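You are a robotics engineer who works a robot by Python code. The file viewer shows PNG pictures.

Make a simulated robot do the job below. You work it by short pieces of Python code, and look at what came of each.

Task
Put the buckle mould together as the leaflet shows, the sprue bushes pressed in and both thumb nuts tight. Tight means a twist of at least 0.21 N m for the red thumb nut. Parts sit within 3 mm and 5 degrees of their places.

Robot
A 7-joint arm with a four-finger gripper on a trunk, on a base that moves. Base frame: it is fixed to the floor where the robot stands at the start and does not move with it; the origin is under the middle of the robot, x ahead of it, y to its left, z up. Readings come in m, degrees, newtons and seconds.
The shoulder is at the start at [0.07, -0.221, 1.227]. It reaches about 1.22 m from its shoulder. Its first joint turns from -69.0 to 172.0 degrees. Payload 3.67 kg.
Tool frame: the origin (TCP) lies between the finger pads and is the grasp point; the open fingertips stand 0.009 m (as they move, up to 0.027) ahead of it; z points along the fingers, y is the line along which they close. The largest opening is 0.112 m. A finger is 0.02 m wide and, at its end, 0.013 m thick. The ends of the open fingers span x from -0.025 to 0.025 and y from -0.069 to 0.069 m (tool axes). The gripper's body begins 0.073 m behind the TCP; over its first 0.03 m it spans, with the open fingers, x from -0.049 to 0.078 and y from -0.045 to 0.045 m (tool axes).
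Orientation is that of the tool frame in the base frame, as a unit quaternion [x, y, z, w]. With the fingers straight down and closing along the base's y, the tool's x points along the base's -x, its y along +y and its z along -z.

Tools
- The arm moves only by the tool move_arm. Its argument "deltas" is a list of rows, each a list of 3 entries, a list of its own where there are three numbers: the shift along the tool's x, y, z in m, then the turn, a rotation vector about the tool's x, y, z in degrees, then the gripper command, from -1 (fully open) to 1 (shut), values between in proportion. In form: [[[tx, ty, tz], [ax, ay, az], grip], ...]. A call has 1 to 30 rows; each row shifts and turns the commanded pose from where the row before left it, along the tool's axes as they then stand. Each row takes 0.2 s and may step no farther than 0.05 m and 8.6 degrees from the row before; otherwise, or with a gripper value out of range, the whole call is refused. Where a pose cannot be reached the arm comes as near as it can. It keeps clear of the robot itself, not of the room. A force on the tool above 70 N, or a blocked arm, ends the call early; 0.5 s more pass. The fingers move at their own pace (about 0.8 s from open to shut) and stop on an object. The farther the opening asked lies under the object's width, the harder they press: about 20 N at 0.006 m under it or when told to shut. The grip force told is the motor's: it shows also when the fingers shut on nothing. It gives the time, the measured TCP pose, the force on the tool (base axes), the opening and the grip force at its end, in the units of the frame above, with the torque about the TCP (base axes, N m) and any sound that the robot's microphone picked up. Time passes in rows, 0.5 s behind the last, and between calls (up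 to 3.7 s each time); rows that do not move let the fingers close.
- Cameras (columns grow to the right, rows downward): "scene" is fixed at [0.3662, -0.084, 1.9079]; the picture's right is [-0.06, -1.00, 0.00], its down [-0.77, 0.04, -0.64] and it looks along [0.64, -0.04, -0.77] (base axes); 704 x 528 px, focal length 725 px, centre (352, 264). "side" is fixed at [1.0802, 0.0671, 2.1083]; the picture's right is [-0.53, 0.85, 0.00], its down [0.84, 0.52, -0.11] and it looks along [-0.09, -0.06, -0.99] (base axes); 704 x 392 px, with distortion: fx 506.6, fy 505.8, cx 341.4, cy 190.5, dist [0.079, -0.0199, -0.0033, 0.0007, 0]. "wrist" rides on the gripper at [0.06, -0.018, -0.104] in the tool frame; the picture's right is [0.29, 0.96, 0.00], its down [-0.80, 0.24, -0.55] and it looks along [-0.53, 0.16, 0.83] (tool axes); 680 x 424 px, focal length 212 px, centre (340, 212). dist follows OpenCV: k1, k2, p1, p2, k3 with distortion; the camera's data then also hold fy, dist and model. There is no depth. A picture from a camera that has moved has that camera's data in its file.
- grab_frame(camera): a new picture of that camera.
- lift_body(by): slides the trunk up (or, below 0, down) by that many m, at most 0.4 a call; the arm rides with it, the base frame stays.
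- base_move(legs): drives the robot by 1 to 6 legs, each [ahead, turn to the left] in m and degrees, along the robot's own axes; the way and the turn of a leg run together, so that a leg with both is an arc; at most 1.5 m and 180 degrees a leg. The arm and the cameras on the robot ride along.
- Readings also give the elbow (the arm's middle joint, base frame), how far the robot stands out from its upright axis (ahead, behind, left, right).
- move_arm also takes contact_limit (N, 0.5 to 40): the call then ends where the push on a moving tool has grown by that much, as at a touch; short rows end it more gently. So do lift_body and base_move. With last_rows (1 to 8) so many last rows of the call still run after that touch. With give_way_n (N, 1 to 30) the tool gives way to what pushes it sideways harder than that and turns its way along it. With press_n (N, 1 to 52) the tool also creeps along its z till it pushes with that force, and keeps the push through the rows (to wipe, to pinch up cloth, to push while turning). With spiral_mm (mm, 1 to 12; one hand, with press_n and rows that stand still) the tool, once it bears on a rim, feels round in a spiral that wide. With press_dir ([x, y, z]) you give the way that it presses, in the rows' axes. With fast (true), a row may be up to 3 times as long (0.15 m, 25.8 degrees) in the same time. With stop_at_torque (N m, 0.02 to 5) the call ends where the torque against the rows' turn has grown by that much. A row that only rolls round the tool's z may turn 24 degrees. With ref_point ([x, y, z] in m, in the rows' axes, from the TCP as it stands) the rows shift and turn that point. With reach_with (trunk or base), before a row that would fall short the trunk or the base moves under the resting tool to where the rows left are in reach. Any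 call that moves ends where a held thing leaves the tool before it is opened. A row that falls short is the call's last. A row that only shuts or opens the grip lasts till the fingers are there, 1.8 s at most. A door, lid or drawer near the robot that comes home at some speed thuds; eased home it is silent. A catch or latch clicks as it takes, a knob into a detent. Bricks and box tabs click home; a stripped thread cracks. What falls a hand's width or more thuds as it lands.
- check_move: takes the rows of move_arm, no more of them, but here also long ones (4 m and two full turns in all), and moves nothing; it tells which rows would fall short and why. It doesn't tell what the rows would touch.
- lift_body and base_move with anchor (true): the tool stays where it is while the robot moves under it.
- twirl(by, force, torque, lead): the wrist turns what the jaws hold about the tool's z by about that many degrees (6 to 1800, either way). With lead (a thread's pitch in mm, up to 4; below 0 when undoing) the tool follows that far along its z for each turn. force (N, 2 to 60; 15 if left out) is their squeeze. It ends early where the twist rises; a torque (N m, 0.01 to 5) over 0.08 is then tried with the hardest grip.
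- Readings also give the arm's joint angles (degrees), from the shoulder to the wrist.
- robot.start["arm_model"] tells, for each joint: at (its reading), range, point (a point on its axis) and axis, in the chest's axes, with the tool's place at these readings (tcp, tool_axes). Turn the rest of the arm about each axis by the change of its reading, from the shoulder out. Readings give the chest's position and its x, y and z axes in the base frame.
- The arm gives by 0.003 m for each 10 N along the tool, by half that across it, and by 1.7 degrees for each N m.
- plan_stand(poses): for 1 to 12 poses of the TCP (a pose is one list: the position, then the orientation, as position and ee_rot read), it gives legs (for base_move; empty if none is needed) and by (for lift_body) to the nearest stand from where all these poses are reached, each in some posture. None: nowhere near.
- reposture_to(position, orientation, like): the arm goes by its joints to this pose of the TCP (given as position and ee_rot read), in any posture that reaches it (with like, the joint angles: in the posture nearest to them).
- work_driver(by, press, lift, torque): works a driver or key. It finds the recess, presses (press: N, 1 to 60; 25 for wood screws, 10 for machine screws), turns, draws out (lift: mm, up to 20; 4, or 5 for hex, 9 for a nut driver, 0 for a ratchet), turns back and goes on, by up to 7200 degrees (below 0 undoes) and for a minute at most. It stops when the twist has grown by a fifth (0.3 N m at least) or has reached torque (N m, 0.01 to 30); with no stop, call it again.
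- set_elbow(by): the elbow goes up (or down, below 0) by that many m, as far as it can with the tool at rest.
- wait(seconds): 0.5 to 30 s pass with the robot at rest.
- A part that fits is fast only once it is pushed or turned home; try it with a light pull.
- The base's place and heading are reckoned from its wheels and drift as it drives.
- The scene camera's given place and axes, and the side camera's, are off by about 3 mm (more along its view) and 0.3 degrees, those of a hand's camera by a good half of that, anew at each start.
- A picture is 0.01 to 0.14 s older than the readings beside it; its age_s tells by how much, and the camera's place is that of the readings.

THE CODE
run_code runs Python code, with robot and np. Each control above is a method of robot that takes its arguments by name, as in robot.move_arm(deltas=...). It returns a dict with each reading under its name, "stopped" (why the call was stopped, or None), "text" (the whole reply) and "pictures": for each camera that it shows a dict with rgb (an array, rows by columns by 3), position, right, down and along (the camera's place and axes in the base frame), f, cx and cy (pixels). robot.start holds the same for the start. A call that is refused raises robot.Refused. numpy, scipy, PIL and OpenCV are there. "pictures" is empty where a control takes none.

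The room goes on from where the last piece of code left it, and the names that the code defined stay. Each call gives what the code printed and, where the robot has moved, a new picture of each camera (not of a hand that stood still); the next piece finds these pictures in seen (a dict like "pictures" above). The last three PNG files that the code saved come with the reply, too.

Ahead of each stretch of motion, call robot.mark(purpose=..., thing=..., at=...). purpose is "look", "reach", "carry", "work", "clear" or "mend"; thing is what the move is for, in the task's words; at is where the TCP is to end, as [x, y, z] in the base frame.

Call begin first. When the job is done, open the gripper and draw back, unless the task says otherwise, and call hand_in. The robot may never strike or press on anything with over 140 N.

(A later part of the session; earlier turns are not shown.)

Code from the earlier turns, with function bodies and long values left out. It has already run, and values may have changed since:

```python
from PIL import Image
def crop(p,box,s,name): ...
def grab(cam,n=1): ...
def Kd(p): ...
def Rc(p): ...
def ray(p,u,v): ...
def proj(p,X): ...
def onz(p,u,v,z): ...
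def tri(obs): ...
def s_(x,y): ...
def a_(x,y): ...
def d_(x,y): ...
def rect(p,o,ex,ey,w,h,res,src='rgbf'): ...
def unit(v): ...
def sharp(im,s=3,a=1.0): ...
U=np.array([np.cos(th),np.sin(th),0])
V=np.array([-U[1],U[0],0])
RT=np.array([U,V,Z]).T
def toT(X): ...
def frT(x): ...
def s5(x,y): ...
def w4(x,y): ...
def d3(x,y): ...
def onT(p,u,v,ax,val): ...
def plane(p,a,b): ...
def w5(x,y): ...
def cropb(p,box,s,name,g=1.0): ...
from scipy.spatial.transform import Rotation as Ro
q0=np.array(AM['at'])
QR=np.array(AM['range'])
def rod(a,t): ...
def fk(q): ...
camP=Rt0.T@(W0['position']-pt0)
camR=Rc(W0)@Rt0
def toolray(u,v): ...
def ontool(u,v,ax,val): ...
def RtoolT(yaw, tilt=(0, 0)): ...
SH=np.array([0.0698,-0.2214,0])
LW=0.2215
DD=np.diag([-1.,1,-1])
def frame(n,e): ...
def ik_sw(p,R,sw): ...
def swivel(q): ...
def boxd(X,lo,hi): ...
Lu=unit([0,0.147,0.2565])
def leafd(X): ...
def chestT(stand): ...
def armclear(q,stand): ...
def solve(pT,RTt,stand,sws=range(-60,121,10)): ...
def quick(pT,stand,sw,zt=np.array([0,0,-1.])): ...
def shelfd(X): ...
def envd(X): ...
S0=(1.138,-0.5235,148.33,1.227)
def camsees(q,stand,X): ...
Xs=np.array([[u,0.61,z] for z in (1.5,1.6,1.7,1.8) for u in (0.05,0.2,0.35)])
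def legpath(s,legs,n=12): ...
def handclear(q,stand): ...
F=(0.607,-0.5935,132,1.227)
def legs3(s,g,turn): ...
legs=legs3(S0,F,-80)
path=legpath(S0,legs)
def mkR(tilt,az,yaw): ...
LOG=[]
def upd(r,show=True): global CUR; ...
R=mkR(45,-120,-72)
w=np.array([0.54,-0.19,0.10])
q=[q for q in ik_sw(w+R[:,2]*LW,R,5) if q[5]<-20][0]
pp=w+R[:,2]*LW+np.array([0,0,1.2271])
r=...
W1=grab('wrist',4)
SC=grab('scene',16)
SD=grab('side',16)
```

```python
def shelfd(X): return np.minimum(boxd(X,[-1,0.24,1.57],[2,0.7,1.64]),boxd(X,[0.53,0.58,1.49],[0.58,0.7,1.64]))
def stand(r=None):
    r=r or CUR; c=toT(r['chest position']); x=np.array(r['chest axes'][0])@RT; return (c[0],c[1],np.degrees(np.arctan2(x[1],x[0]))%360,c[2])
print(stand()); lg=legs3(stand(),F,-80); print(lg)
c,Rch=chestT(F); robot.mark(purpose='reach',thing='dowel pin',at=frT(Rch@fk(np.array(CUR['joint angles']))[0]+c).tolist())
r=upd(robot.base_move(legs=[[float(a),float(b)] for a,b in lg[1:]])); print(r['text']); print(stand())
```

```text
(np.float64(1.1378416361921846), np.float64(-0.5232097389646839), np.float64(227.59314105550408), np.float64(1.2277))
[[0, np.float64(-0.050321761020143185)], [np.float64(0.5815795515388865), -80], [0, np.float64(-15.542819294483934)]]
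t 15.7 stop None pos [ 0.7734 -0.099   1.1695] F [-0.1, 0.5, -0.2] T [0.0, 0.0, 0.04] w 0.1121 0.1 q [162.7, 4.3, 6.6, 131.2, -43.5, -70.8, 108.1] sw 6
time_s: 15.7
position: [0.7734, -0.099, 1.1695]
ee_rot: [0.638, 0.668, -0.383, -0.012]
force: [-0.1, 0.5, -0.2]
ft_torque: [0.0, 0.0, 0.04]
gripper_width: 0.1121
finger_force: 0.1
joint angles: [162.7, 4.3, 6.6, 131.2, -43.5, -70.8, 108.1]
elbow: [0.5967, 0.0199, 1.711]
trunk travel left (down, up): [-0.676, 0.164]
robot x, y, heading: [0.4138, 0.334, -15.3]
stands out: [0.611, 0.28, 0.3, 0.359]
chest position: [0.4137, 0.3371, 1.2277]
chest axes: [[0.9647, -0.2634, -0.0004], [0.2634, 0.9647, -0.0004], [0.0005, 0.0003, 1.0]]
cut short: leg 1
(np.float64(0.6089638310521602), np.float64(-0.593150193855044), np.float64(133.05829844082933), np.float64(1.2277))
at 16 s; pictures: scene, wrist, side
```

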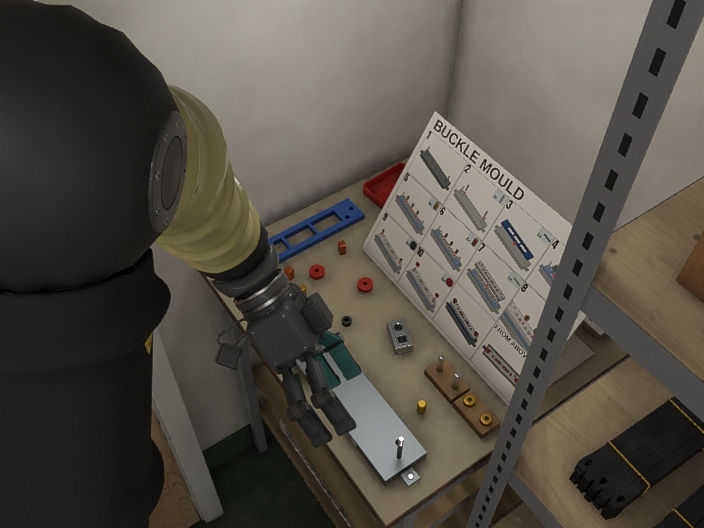

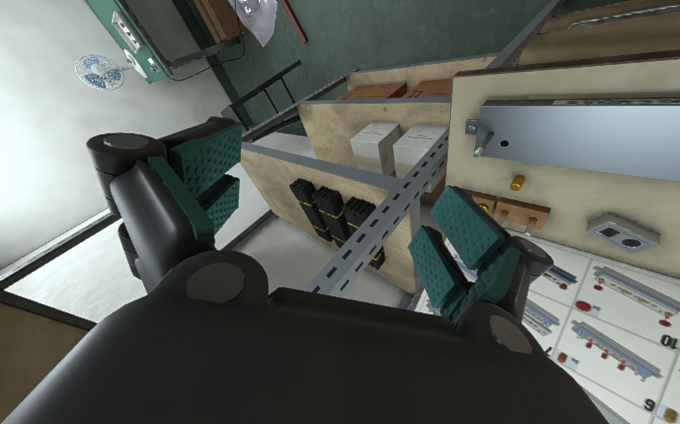

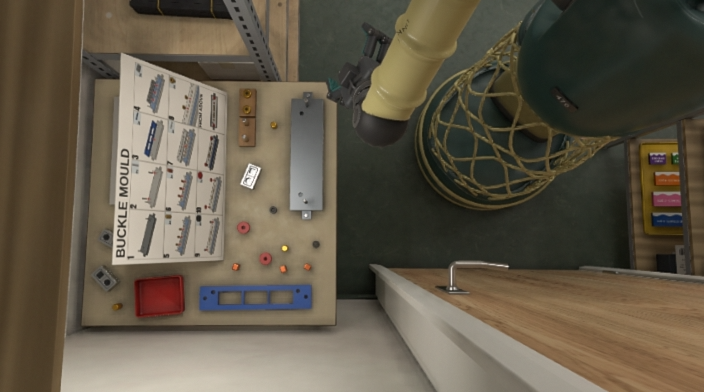

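```python
from scipy.spatial.transform import Slerp
PICS={}
def toolpose(p):
    R=Rc(p).T@camR; u,s,vt=np.linalg.svd(R); R=u@vt; return np.array(p['position'])-R@camP,R
def wpic(name,n=4):
    p=grab('wrist',n); p['rd']={k:v for k,v in CUR.items() if k!='pictures'}; p['stand']=stand(); PICS[name]=p; return p
wpic('F0')
def meas(r=None):
    r=r or CUR; return toT(r['position']),RT.T@Ro.from_quat(r['ee_rot']).as_matrix()
CMD=list(meas()); GRIP=-1.0
def g_of(w): return float(np.clip(1-2*w/0.112,-1,1))
def mkrows(wps,step=0.04,astep=8.0,start=None,g0=None,ease=True):
    # wps: list of (pT,RT or None,grip or None); table frame; rounded corners by smoothing
    p,R=start or CMD; g=GRIP if g0 is None else g0
    P=[np.array(p)];Rs=[R];G=[g];S=[0]
    for w in wps:
        pn=np.array(w[0],float); Rn=w[1] if len(w)>1 and w[1] is not None else Rs[-1]; gn=w[2] if len(w)>2 and w[2] is not None else G[-1]
        s=max(np.linalg.norm(pn-P[-1])/step,np.degrees(Ro.from_matrix(Rs[-1].T@Rn).magnitude())/astep,1e-3)
        P.append(pn);Rs.append(Rn);G.append(gn);S.append(S[-1]+s)
    T=S[-1]; n=max(1,int(np.ceil(T+(1.0 if ease and T>1.5 else 0)-1e-6)))
    wt=np.ones(n)
    if ease and n>=3: wt[0]=wt[-1]=0.5
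    ss=np.minimum(np.cumsum(wt)/wt.sum()*T,T); sl=Slerp(S,Ro.from_matrix(np.array(Rs))); rows=[]; poses=[]
    for s in ss:
        pn=np.array([np.interp(s,S,[x[i] for x in P]) for i in range(3)]); Rn=sl(s).as_matrix()
        gi=G[min(np.searchsorted(S,s-1e-9),len(G)-1)]
        rows.append([(R.T@(pn-p)).tolist(),Ro.from_matrix(R.T@Rn).as_rotvec(degrees=True).tolist(),float(gi)]); p,R=pn,Rn; poses.append((p,R))
    return rows,poses
def run(rows,poses,**kw):
    global CMD,GRIP
    r=robot.move_arm(deltas=rows,**kw); upd(r); GRIP=rows[-1][2]
    m=meas(); e=m[0]-poses[-1][0]; er=Ro.from_matrix(m[1]@poses[-1][1].T).as_rotvec(degrees=True)
    extra=[l for l in r['text'].split('\n') if l.split(':')[0] not in ('time_s','position','ee_rot','force','ft_torque','gripper_width','finger_force','joint angles','elbow','trunk travel left (down, up)','robot x, y, heading','stands out','chest position','chest axes')]
    print('   T',m[0].round(4),'err mm',(e*1000).round(1),'deg',er.round(2),'FT',(np.array(r['force'])@RT).round(1),'elbow',toT(r['elbow']).round(3),'chestz',r['chest position'][2],extra)
    CMD=list(poses[-1]) if (r['stopped'] is None and not kw.get('press_n') and not kw.get('give_way_n') and np.linalg.norm(e)<0.004) else list(m)
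    return r
def go(wps,step=0.04,astep=8.0,hold=0,**kw):
    rows,poses=mkrows(wps,step,astep); rows+=[[[0,0,0],[0,0,0],rows[-1][2]]]*hold
    return run(rows,poses,**kw)
def mark(purpose,thing,pT): robot.mark(purpose=purpose,thing=thing,at=frT(pT).round(4).tolist())
def chk(wps,step=0.04,astep=8.0): print(robot.check_move(deltas=mkrows(wps,step,astep)[0])['text'])
print(CMD)
wps=[((0.43,0.10,1.07),RtoolT(270),g_of(0.03))]
chk(wps); mark('reach','dowel pin',wps[-1][0]); r=go(wps); wpic('F1')
```

```text
[array([ 0.5318, -0.0331,  1.1695]), array([[-0.2942, -0.6612,  0.6901],
       [-0.8307,  0.534 ,  0.1574],
       [-0.4726, -0.5269, -0.7064]])]
every row is in reach
t 17.8 stop None pos [ 0.9301 -0.1612  1.0691] F [-0.2, 0.2, 0.1] T [-0.03, -0.01, -0.02] w 0.0299 0.1 q [152.9, 36.3, 10.4, 118.5, -52.5, -49.2, 75.9] sw 37
   T [0.4311 0.1021 1.0691] err mm [ 1.1  2.1 -0.9] deg [0.14 0.21 0.02] FT [ 0.1 -0.3  0.1] elbow [ 0.79  -0.019  1.585] chestz 1.228 ["joints allow a turn about the tool's z of: [170.0, -260.0]"]
at 18 s; pictures: scene, wrist, side
```

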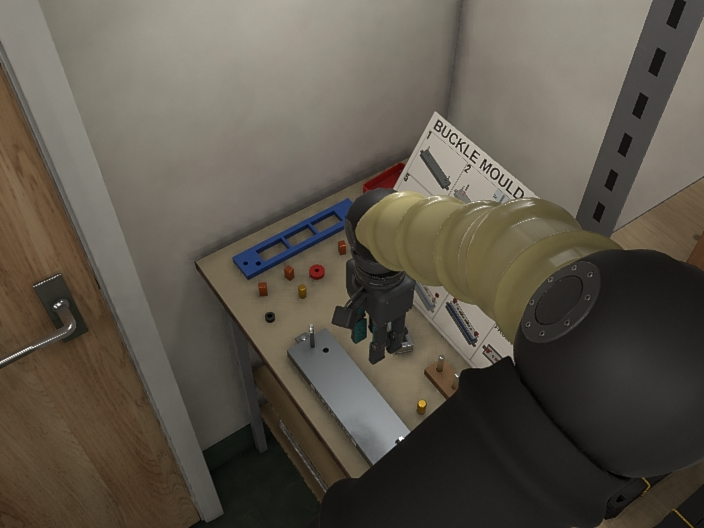

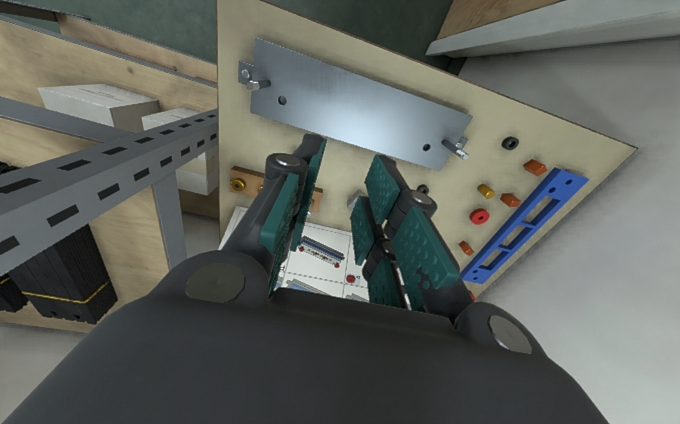

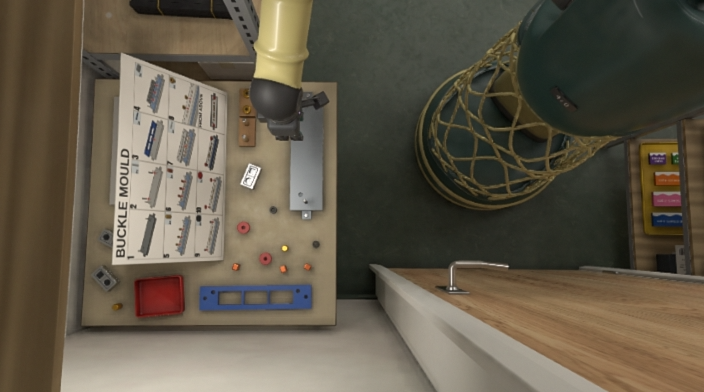

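```python
def simq(q,poses,st,W=np.ones(7),sub=2):
    c,Rch=chestT(st); q=np.array(q,float); out=[]
    p,R,_,_=fk(q); prev=(Rch@p+c,Rch@R)
    for pT,RTt in poses:
        for k in range(1,sub+1):
            pt=prev[0]+(pT-prev[0])*k/sub; Rt=Ro.from_rotvec(Ro.from_matrix(RTt@prev[1].T).as_rotvec()*k/sub).as_matrix()@prev[1]
            pc=Rch.T@(pt-c); Rc_=Rch.T@Rt
            for it in range(3):
                p,R,pts,axs=fk(q); J=np.vstack([np.cross(axs,p-pts).T,axs.T]); e=np.r_[pc-p,Ro.from_matrix(Rc_@R.T).as_rotvec()]
                Wi=np.diag(1/W); q=q+np.degrees(Wi@J.T@np.linalg.solve(J@Wi@J.T+1e-7*np.eye(6),e))
        prev=(pT,RTt); out.append(q.copy())
    return out
r0=PICS['F0']['rd']; rows,poses=mkrows(wps,start=meas(r0))
for W in (np.ones(7),np.array([2,2,2,2,1,1,1.]),np.array([4,4,2,2,1,1,1.])):
    qs=simq(r0['joint angles'],poses,stand(),W); print(qs[-1].round(1),swivel(qs[-1]))
print(CUR['joint angles'])
print('model vs reading',[ (np.array(r['chest axes']).T@fk(np.array(r['joint angles']))[0]+r['chest position']-r['position']).round(4) for r in LOG])
p=PICS['F1']; cropb(p,(210,20,610,310),4,'a.png')
cropb(PICS['F0'],(420,60,680,290),5,'b.png')
```

```text
[152.7  36.4  10.7 118.5 -52.6 -49.4  76.1] 37.3170166123332
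[153.7  30.6   6.2 118.5 -45.5 -44.6  70.5] 30.258725961648594
[154.2  24.6   1.9 118.4 -36.9 -40.4  63.3] 22.9963719270747
[152.9, 36.3, 10.4, 118.5, -52.5, -49.2, 75.9]
model vs reading [array([-0.0002,  0.0004,  0.0014]), array([-0.0007, -0.0005, -0.0004]), array([-0.0007,  0.0002,  0.0008]), array([-0.0009,  0.001 ,  0.0013])]
at 18 s; pictures: a.png, b.png
```

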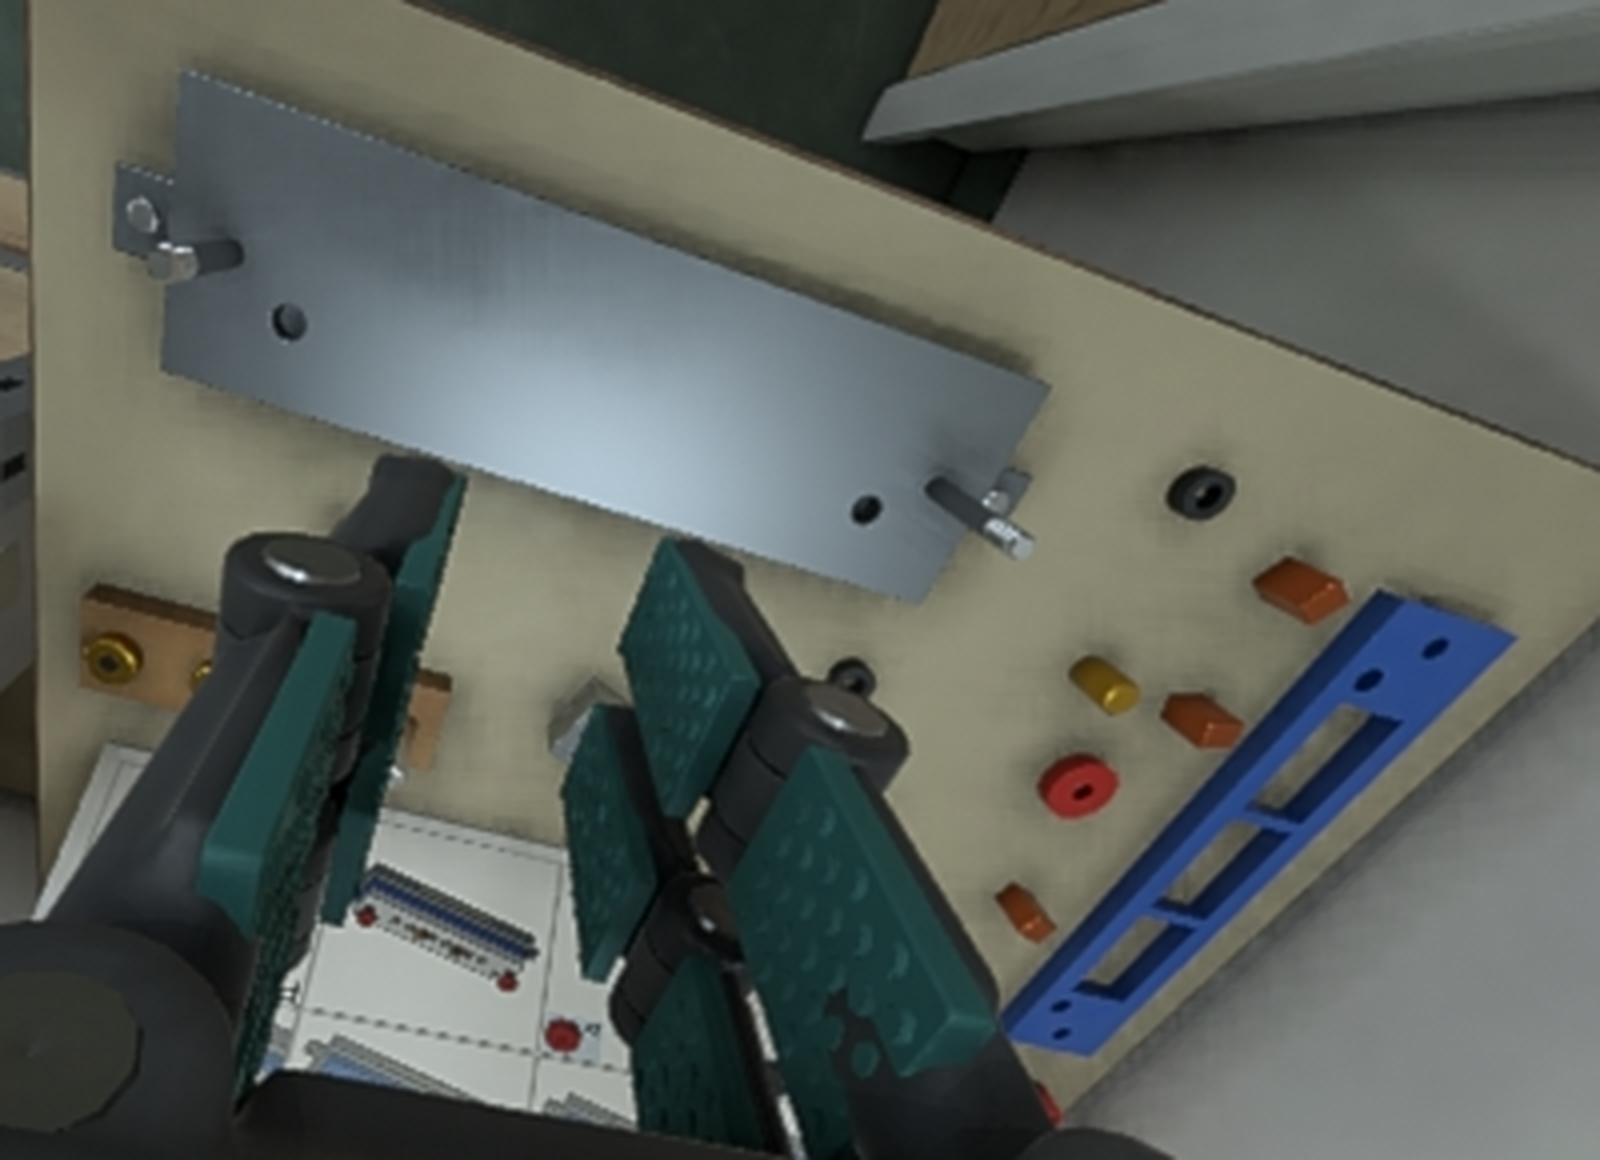

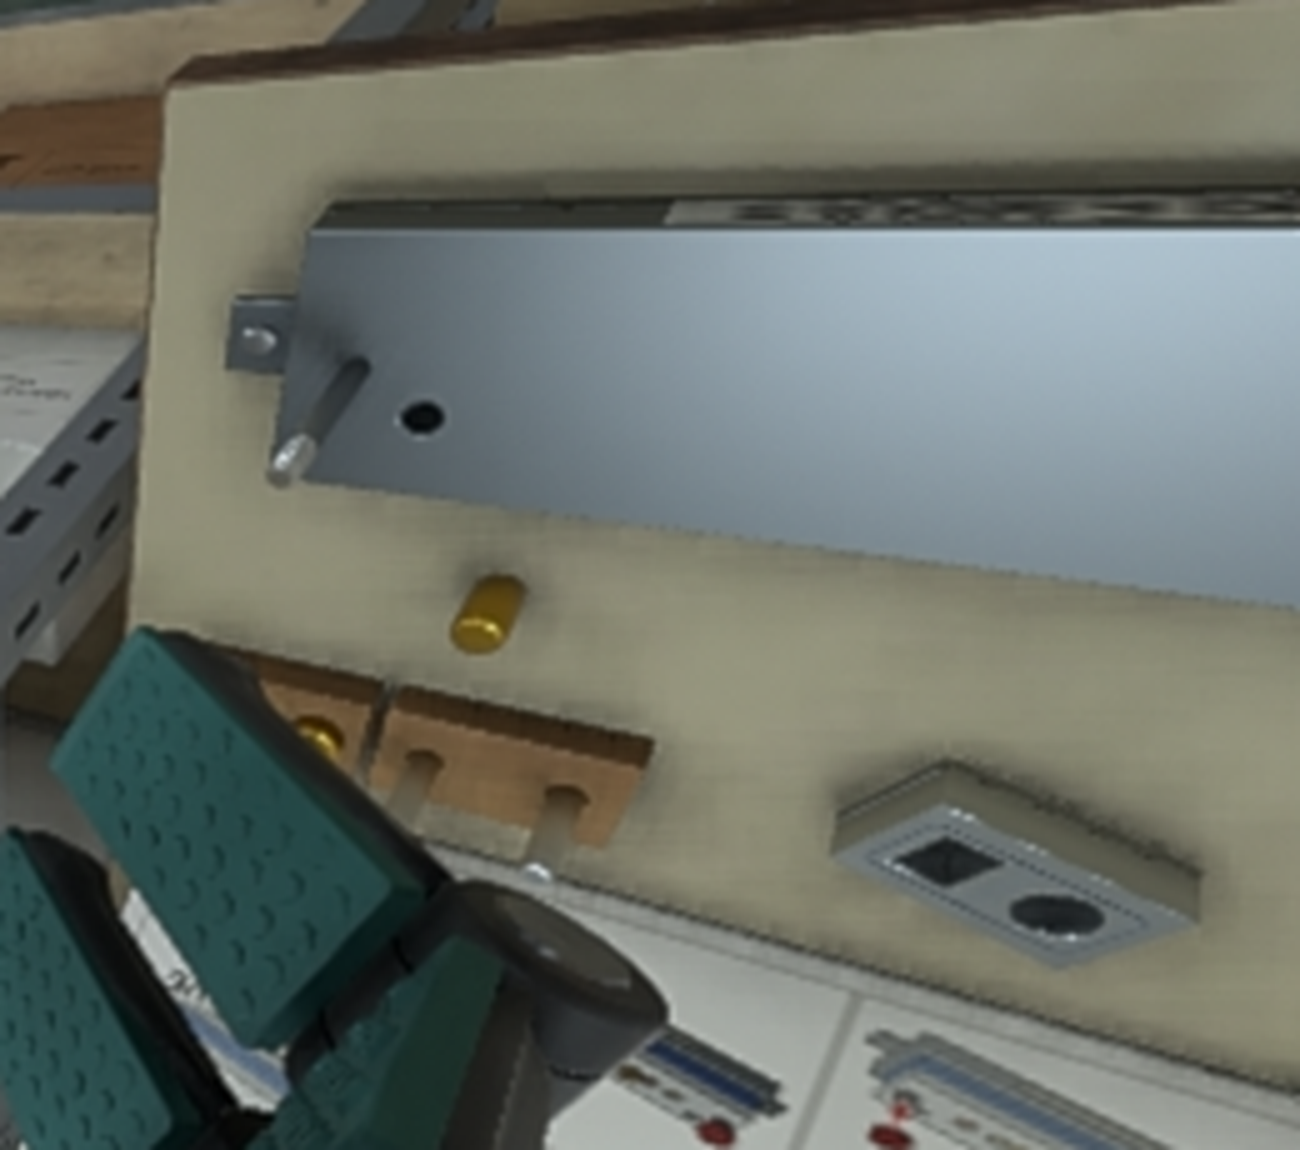

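```python
def px(p,box,s): return lambda x,y:(p,box[0]+x/s-.5,box[1]+y/s-.5)
f1=px(PICS['F1'],(210,20),4); f0=px(PICS['F0'],(420,60),5)
for n,o in dict(holeR=[f1(289,321),f0(421,417)],cFR=[f1(183,70),f0(311,232)],studR=[f1(162,264),f0(284,470)],tab=[f1(119,161),f0(234,299)],tab2=[f1(113,250),f0(227,368)],hold=[f1(447,689),f0(643,767)],holdb=[f1(452,675),f0(654,738)],dow=[f1(393,775),f0(537,873)]).items():
    X,e=tri(o); print(n,toT(X),e)
for z in (0.88,0.885,0.89):
    print(z,[toT(onz(*f1(*xy),z))[:2] for xy in [(289,321),(866,509),(183,70),(1052,386),(920,604),(161,369)]])
# post
pl=[plane(PICS['F1'],(0,166),(218,110)),plane(PICS['F1'],(0,262),(218,150)),plane(PICS['F0'],(307,291),(447,130)),plane(PICS['F0'],(338,295),(447,160))]
cropb(PICS['F1'],(0,90,240,280),5,'a.png'); cropb(PICS['F0'],(290,110,460,310),5,'b.png')
```

```text
holeR [0.5089 0.0902 0.8753] [array([0.6, 0.1]), array([-0.6,  0.1])]
cFR [0.5452 0.0374 0.875 ] [array([0.8, 0.1]), array([-0.7,  0.2])]
studR [0.5284 0.077  0.9323] [array([1.4, 0.1]), array([-1.1,  0.2])]
tab [0.5676 0.0647 0.859 ] [array([0.5, 0.1]), array([-0.4,  0.1])]
tab2 [0.5684 0.089  0.8576] [array([1.1, 0.1]), array([-0.9,  0.2])]
hold [0.4292 0.2045 0.8723] [array([0.9, 0.2]), array([-1.2, -0.3])]
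holdb [0.4282 0.2071 0.8547] [array([0.5, 0.1]), array([-0.7, -0.2])]
dow [0.4425 0.2261 0.909 ] [array([0.7, 0.1]), array([-0.9, -0.2])]
0.88 [array([0.5086, 0.0896]), array([0.3088, 0.0902]), array([0.5445, 0.0376]), array([0.2714, 0.0379]), array([0.2721, 0.1158]), array([0.5456, 0.1148])]
0.885 [array([0.5076, 0.0887]), array([0.3112, 0.0894]), array([0.5428, 0.0376]), array([0.2744, 0.0379]), array([0.2751, 0.1145]), array([0.544 , 0.1135])]
0.89 [array([0.5066, 0.0879]), array([0.3136, 0.0885]), array([0.5412, 0.0377]), array([0.2774, 0.038 ]), array([0.2781, 0.1132]), array([0.5424, 0.1122])]
at 18 s; pictures: a.png, b.png
```

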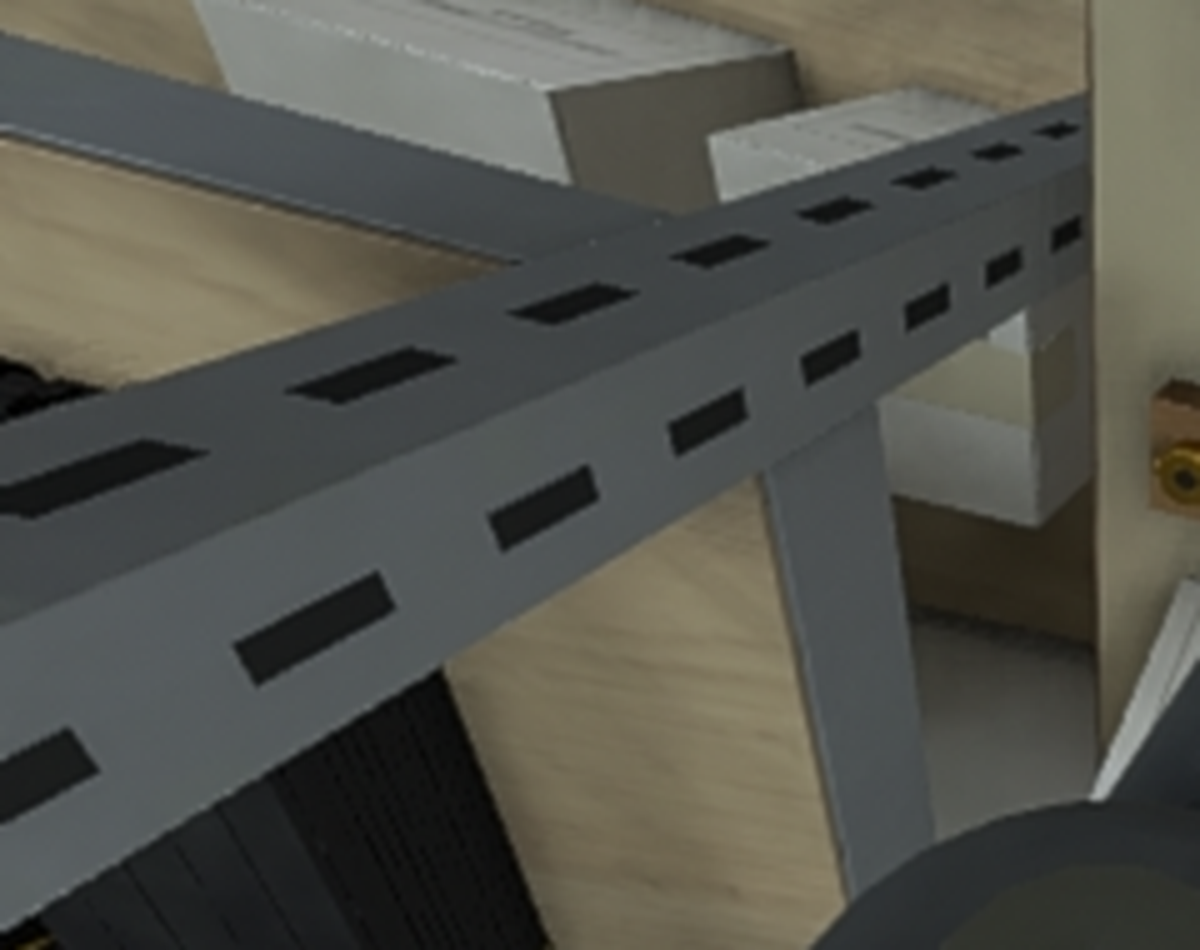

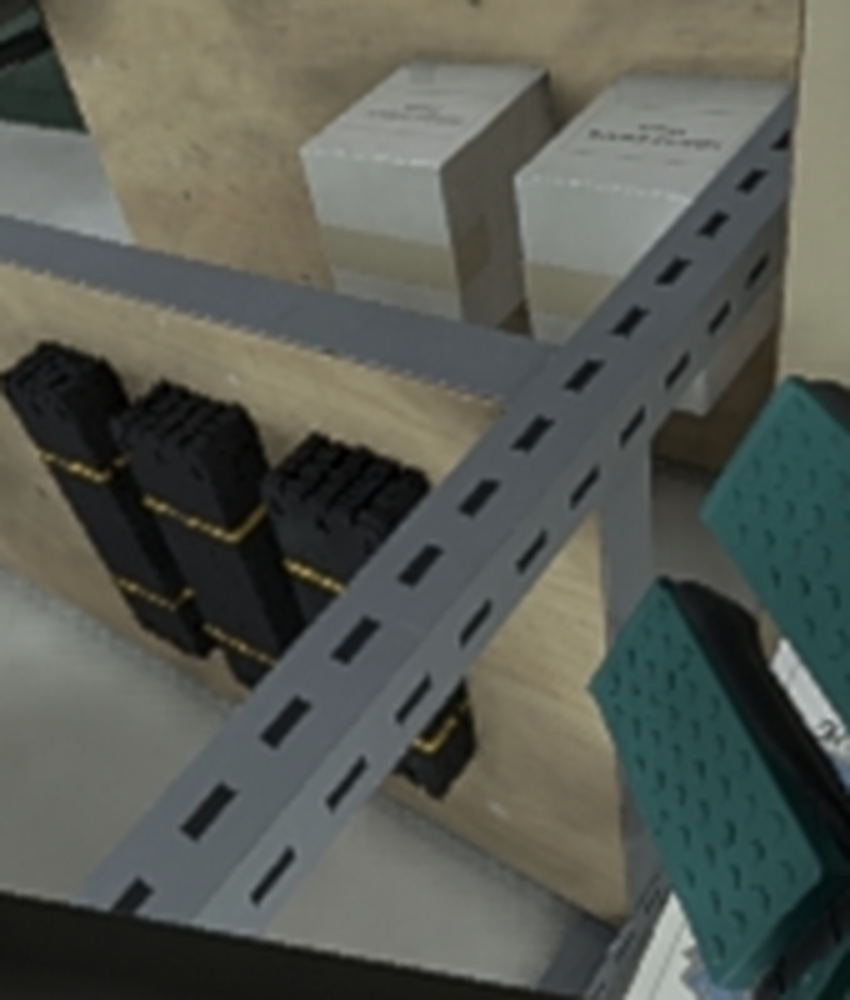

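```python
a=px(PICS['F1'],(0,90),5); b=px(PICS['F0'],(290,110),5)
def linex(l1,l2,zs):
    n1,k1=plane(l1[0][0],l1[0][1:],l1[1][1:]); n2,k2=plane(l2[0][0],l2[0][1:],l2[1][1:])
    return [toT([*np.linalg.solve(np.array([n1[:2],n2[:2]]),[k1-n1[2]*z,k2-n2[2]*z]),z]) for z in zs]
print(linex((a(0,625),a(1085,172)),(b(190,910),b(780,240)),(0.9,1.1)))
print(linex((a(0,930),a(1085,275)),(b(265,925),b(775,320)),(0.9,1.1)))
print(linex((a(130,388),a(1085,92)),(b(75,895),b(795,90)),(0.9,1.1)))
LB=np.array([0.146,0.274,0.857])
def envd(X):
    return dict(lw=X[...,0]+0.022,rw=0.62-X[...,1],door=boxd(X,[-1,-1.1,0],[0.11,-0.125,2.2]),handle=boxd(X,[0,-0.37,1.0],[0.16,-0.23,1.08]),rack=boxd(X,[0.618,0.15,0],[1.6,0.7,2.2]),
       leaf=leafd(X),shelf=shelfd(X),opp=boxd(X,[-1,-2,0],[0.63,-1.07,2.2]))
def leafd(X):
    d=X-LB; a=np.clip(d[...,0],0,0.425); b=np.clip(d@Lu,0,0.305); return np.linalg.norm(d-a[...,None]*np.array([1,0,0])-b[...,None]*Lu,axis=-1)
def armclear(q,stand):
    c,Rch=chestT(stand); p,R,pts,_=fk(q); S,E,W,P_=[Rch@x+c for x in (SH,pts[3],pts[5],p-R[:,2]*0.13)]
    t=np.linspace(0,1,20)[:,None]
    X=np.vstack([S+(E-S)*t,E+(W-E)*t,W+(P_-W)*t[::4]]); rad=np.r_[np.full(20,0.065),np.interp(t[:,0],[0,.15,.3,1],[.065,.06,.048,.043]),np.full(5,0.043)]
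    d=envd(X); m={k:(v-rad).min() for k,v in d.items()}; k=min(m,key=m.get); return m[k],k,E
def sim(wps,q=None,st=None,start=None,step=0.04,astep=8.0,show=True):
    st=st or stand(); q=np.array(CUR['joint angles']) if q is None else q
    if start is None and q is not None:
        c,Rch=chestT(st); p,R,_,_=fk(q); start=(Rch@p+c,Rch@R)
    rows,poses=mkrows(wps,step,astep,start=start); qs=simq(q,poses,st)
    ca=min(armclear(x,st)[:2] for x in qs); ch=min(handclear(x,st) for x in qs); lim=min(np.minimum(x-QR[:,0],QR[:,1]-x).min() for x in qs)
    if show: print('sim n=%d arm %d %s hand %d %s lim %.0f sw %.0f'%(len(rows),ca[0]*1000,ca[1],ch[0]*1000,ch[1],lim,swivel(qs[-1])),qs[-1].round(0))
    return qs[-1]
def qfor(pT,R,sw,st=None,near=None):
    st=st or stand(); c,Rch=chestT(st); qs=[q for q in ik_sw(Rch.T@(np.array(pT)-c),Rch.T@R,sw) if q[5]<0]
    near=np.array(CUR['joint angles']) if near is None else near
    return min(qs,key=lambda q:np.abs(q-near).sum()) if qs else None
def jpath(q1,q2,st=None):
    st=st or stand(); c,Rch=chestT(st); qs=[q1+(q2-q1)*t for t in np.linspace(0,1,11)]
    print('jpath',min(armclear(x,st)[:2] for x in qs),min(handclear(x,st) for x in qs)); print(np.array([Rch@fk(x)[0]+c for x in qs[::2]]).round(3))
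hov=np.array([0.4425,0.241,0.975])
sim([(hov,RtoolT(270))])
for sw in (0,-10):
    q=qfor(hov,RtoolT(270),sw); print(q); jpath(np.array(CUR['joint angles']),q)
    for w in [((0.4425,0.241,0.92),RtoolT(270)),((0.32,0.1,0.98),RtoolT(235)),((0.4825,0.241,0.92),RtoolT(270)),((0.5,0.1,0.98),RtoolT(305)),((0.2,0.15,1.0),RtoolT(270)),((0.064,0.19,0.9),RtoolT(270)),((0.41,0.07,1.0),RtoolT(360))]:
        q=sim([w],q)
```

```text
[array([0.6086, 0.158 , 0.9   ]), array([0.6195, 0.1641, 1.1   ])]
[array([0.6008, 0.1832, 0.9   ]), array([0.6165, 0.198 , 1.1   ])]
[array([0.656 , 0.1645, 0.9   ]), array([0.6569, 0.1653, 1.1   ])]
sim n=6 arm -37 rack hand 55 leaf lim 18 sw 37 [138.  41.  11. 101. -54. -48.  64.]
[137.0122  13.2618 -13.8261 101.1253   0.     -34.2719  23.9956]
jpath (np.float64(0.047462414034047926), 'rack') (np.float64(0.05570913051869819), 'leaf')
[[0.431 0.101 1.071]
 [0.437 0.116 1.042]
 [0.44  0.138 1.017]
 [0.443 0.166 0.998]
 [0.444 0.201 0.983]
 [0.442 0.241 0.975]]
sim n=2 arm 76 rack hand 28 leaf lim 35 sw -0 [132.  14. -13. 100.   0. -30.  24.]
sim n=6 arm 93 rack hand 39 leaf lim 17 sw -11 [139.  -6.  -9. 110.  21. -31.  57.]
sim n=7 arm 45 rack hand 28 leaf lim 19 sw 1 [134.  17. -15. 103.  -1. -29.  22.]
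sim n=6 arm 46 rack hand 39 leaf lim 21 sw 6 [148.  15. -13. 123. -16. -23.   4.]
sim n=9 arm 93 rack hand 66 rack lim 19 sw -5 [133.  -4.  -3.  91.   8. -42.  38.]
sim n=6 arm 43 lw hand 11 lw lim 15 sw -6 [114.  -8.  -3.  64.   8. -50.  44.]
sim n=13 arm 57 lw hand 23 lw lim 15 sw 15 [147.  17.   1. 121. -32. -29. -28.]
[134.8116   6.1573 -20.1543 101.1253  17.386  -35.4882  10.1526]
jpath (np.float64(0.05340369801954434), 'rack') (np.float64(0.05570556646017294), 'leaf')
[[0.431 0.101 1.071]
 [0.442 0.109 1.036]
 [0.448 0.128 1.009]
 [0.451 0.157 0.989]
 [0.449 0.195 0.978]
 [0.442 0.241 0.975]]
sim n=2 arm 88 leaf hand 28 leaf lim 30 sw -9 [130.   8. -19. 100.  18. -31.  10.]
sim n=6 arm 103 leaf hand 39 leaf lim 9 sw -20 [137. -14. -16. 110.  37. -35.  44.]
sim n=7 arm 72 rack hand 28 leaf lim 12 sw -8 [132.  10. -20. 103.  17. -30.   7.]
sim n=6 arm 71 rack hand 39 leaf lim 21 sw -1 [146.  10. -16. 123.   3. -22. -13.]
sim n=9 arm 100 rack hand 66 rack lim 11 sw -16 [132. -12. -11.  91.  24. -44.  27.]
sim n=6 arm 43 lw hand 11 lw lim 9 sw -18 [113. -14. -14.  64.  24. -52.  36.]
sim n=13 arm 57 lw hand 23 lw lim 9 sw 6 [147.  10.  -4. 121. -14. -26. -43.]
at 18 s; pictures: none, as the robot has not moved
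```

```python
def repo(pT,R,q):
    global CMD
    r=upd(robot.reposture_to(position=frT(pT).tolist(),orientation=Ro.from_matrix(RT@R).as_quat().tolist(),like=[float(x) for x in q]))
    m=meas(); print('   T',m[0].round(4),'err',((m[0]-pT)*1000).round(1),Ro.from_matrix(m[1]@R.T).as_rotvec(degrees=True).round(2),'elbow',toT(r['elbow']).round(3),r['chest position'])
    CMD=[np.array(pT,float),R] if r['stopped'] is None else list(m); return r
mark('reach','dowel pin',hov)
r=repo(hov,RtoolT(270),qfor(hov,RtoolT(270),-5)); p=wpic('D1h'); cropb(p,(200,30,520,300),4,'a.png')
```

```text
t 20.1 stop None pos [ 0.9932 -0.2857  0.9753] F [1.1, 0.7, -0.5] T [0.0, 0.01, -0.01] w 0.0299 0.1 q [136.2, 10.0, -16.7, 101.2, 8.3, -34.6, 17.2] sw -5
   T [0.4427 0.2412 0.9753] err [0.2 0.2 0.3] [-0.21  0.14  0.02] elbow [ 0.539 -0.045  1.572] [0.4119, 0.3353, 1.2279]
at 20 s; pictures: scene, wrist, side, a.png
```

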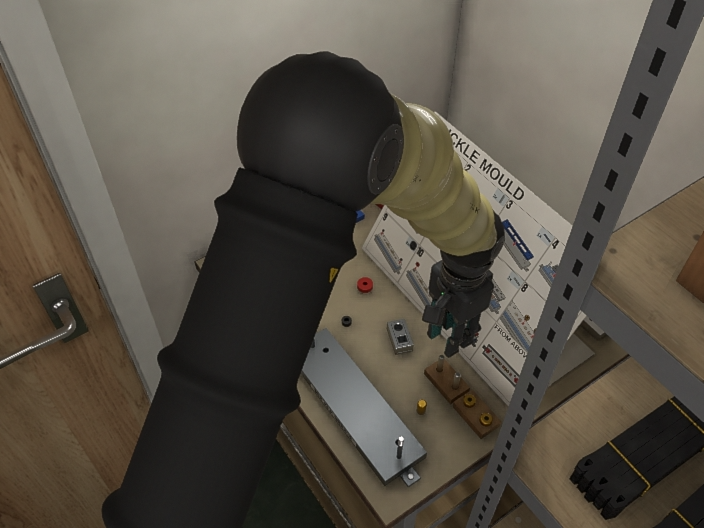

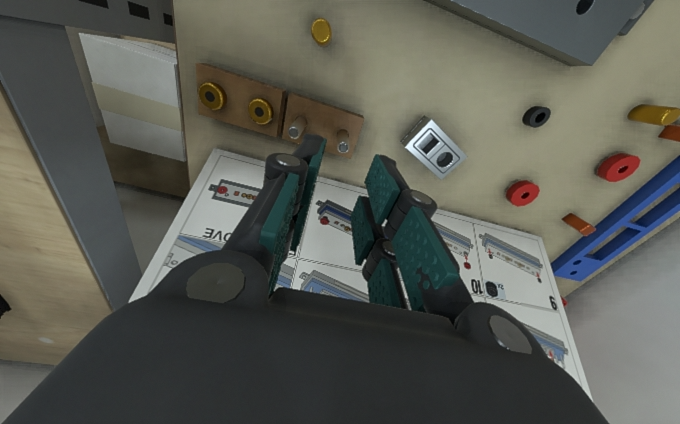

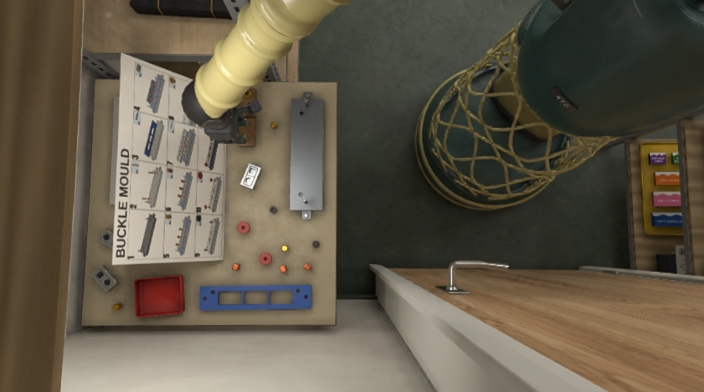

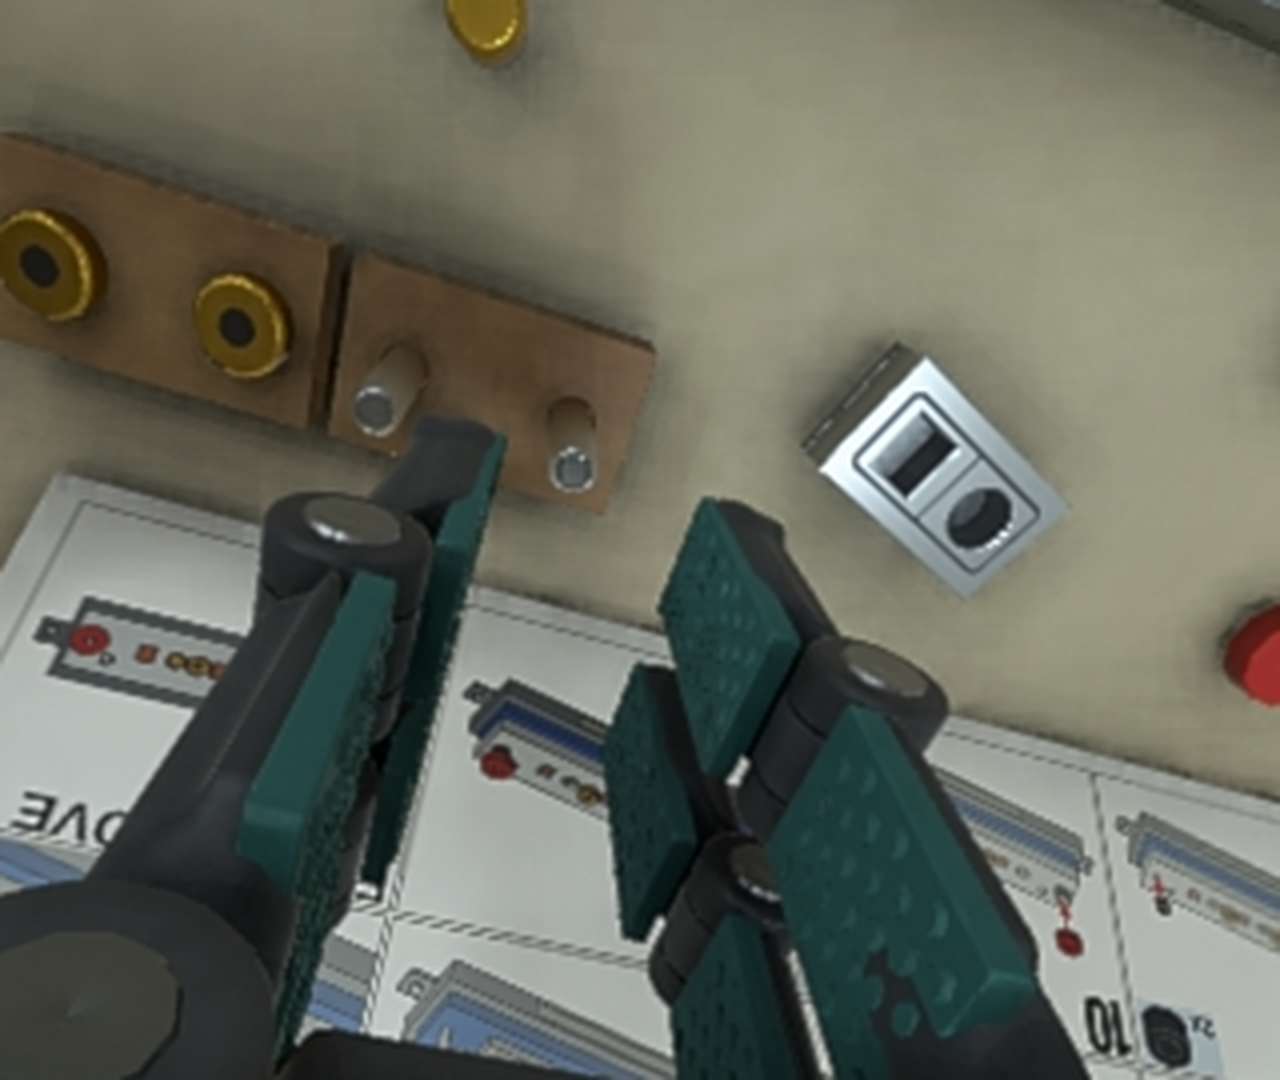

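```python
from scipy import ndimage as ndi
def gray(p): return p['rgbf']@np.array([.3,.59,.11])
def blob(p,u,v,rad,dark=True,ch=None):
    g=gray(p) if ch is None else p['rgbf']@np.array(ch); S=8
    for it in range(2):
        xs=u+np.arange(-rad*S,rad*S+1)/S; ys=v+np.arange(-rad*S,rad*S+1)/S
        X,Y=np.meshgrid(xs,ys); im=ndi.map_coordinates(g,[Y,X],order=1,mode='nearest'); im=im if dark else -im
        rr=np.hypot(X-u,Y-v); bg=np.median(im[(rr>rad*.85)&(rr<=rad)]); fg=np.percentile(im[rr<rad*.5],30)
        m=(im<(bg+fg)/2)&(rr<rad); l,n=ndi.label(m); k=np.argmax(ndi.sum(m,l,range(1,n+1)))+1; m=ndi.binary_fill_holes(l==k)
        u,v=X[m].mean(),Y[m].mean()
    return (p,u,v)
cropb(PICS['D1h'],(480,0,680,300),5,'a.png'); cropb(PICS['F0'],(460,80,680,340),5,'b.png')
print([ontool(200+x/4-.5,30+y/4-.5,1,0.015).round(4) for x,y in [(706,498),(659,610),(637,665),(605,755)]],[ontool(200+x/4-.5,30+y/4-.5,1,-0.015).round(4) for x,y in [(505,437)]])
```

```text
[array([0.026 , 0.015 , 0.0204]), array([0.0063, 0.015 , 0.0217]), array([-0.0044,  0.015 ,  0.0218]), array([-0.022 ,  0.015 ,  0.0193])] [array([ 0.0086, -0.015 ,  0.0851])]
at 20 s; pictures: a.png, b.png
```

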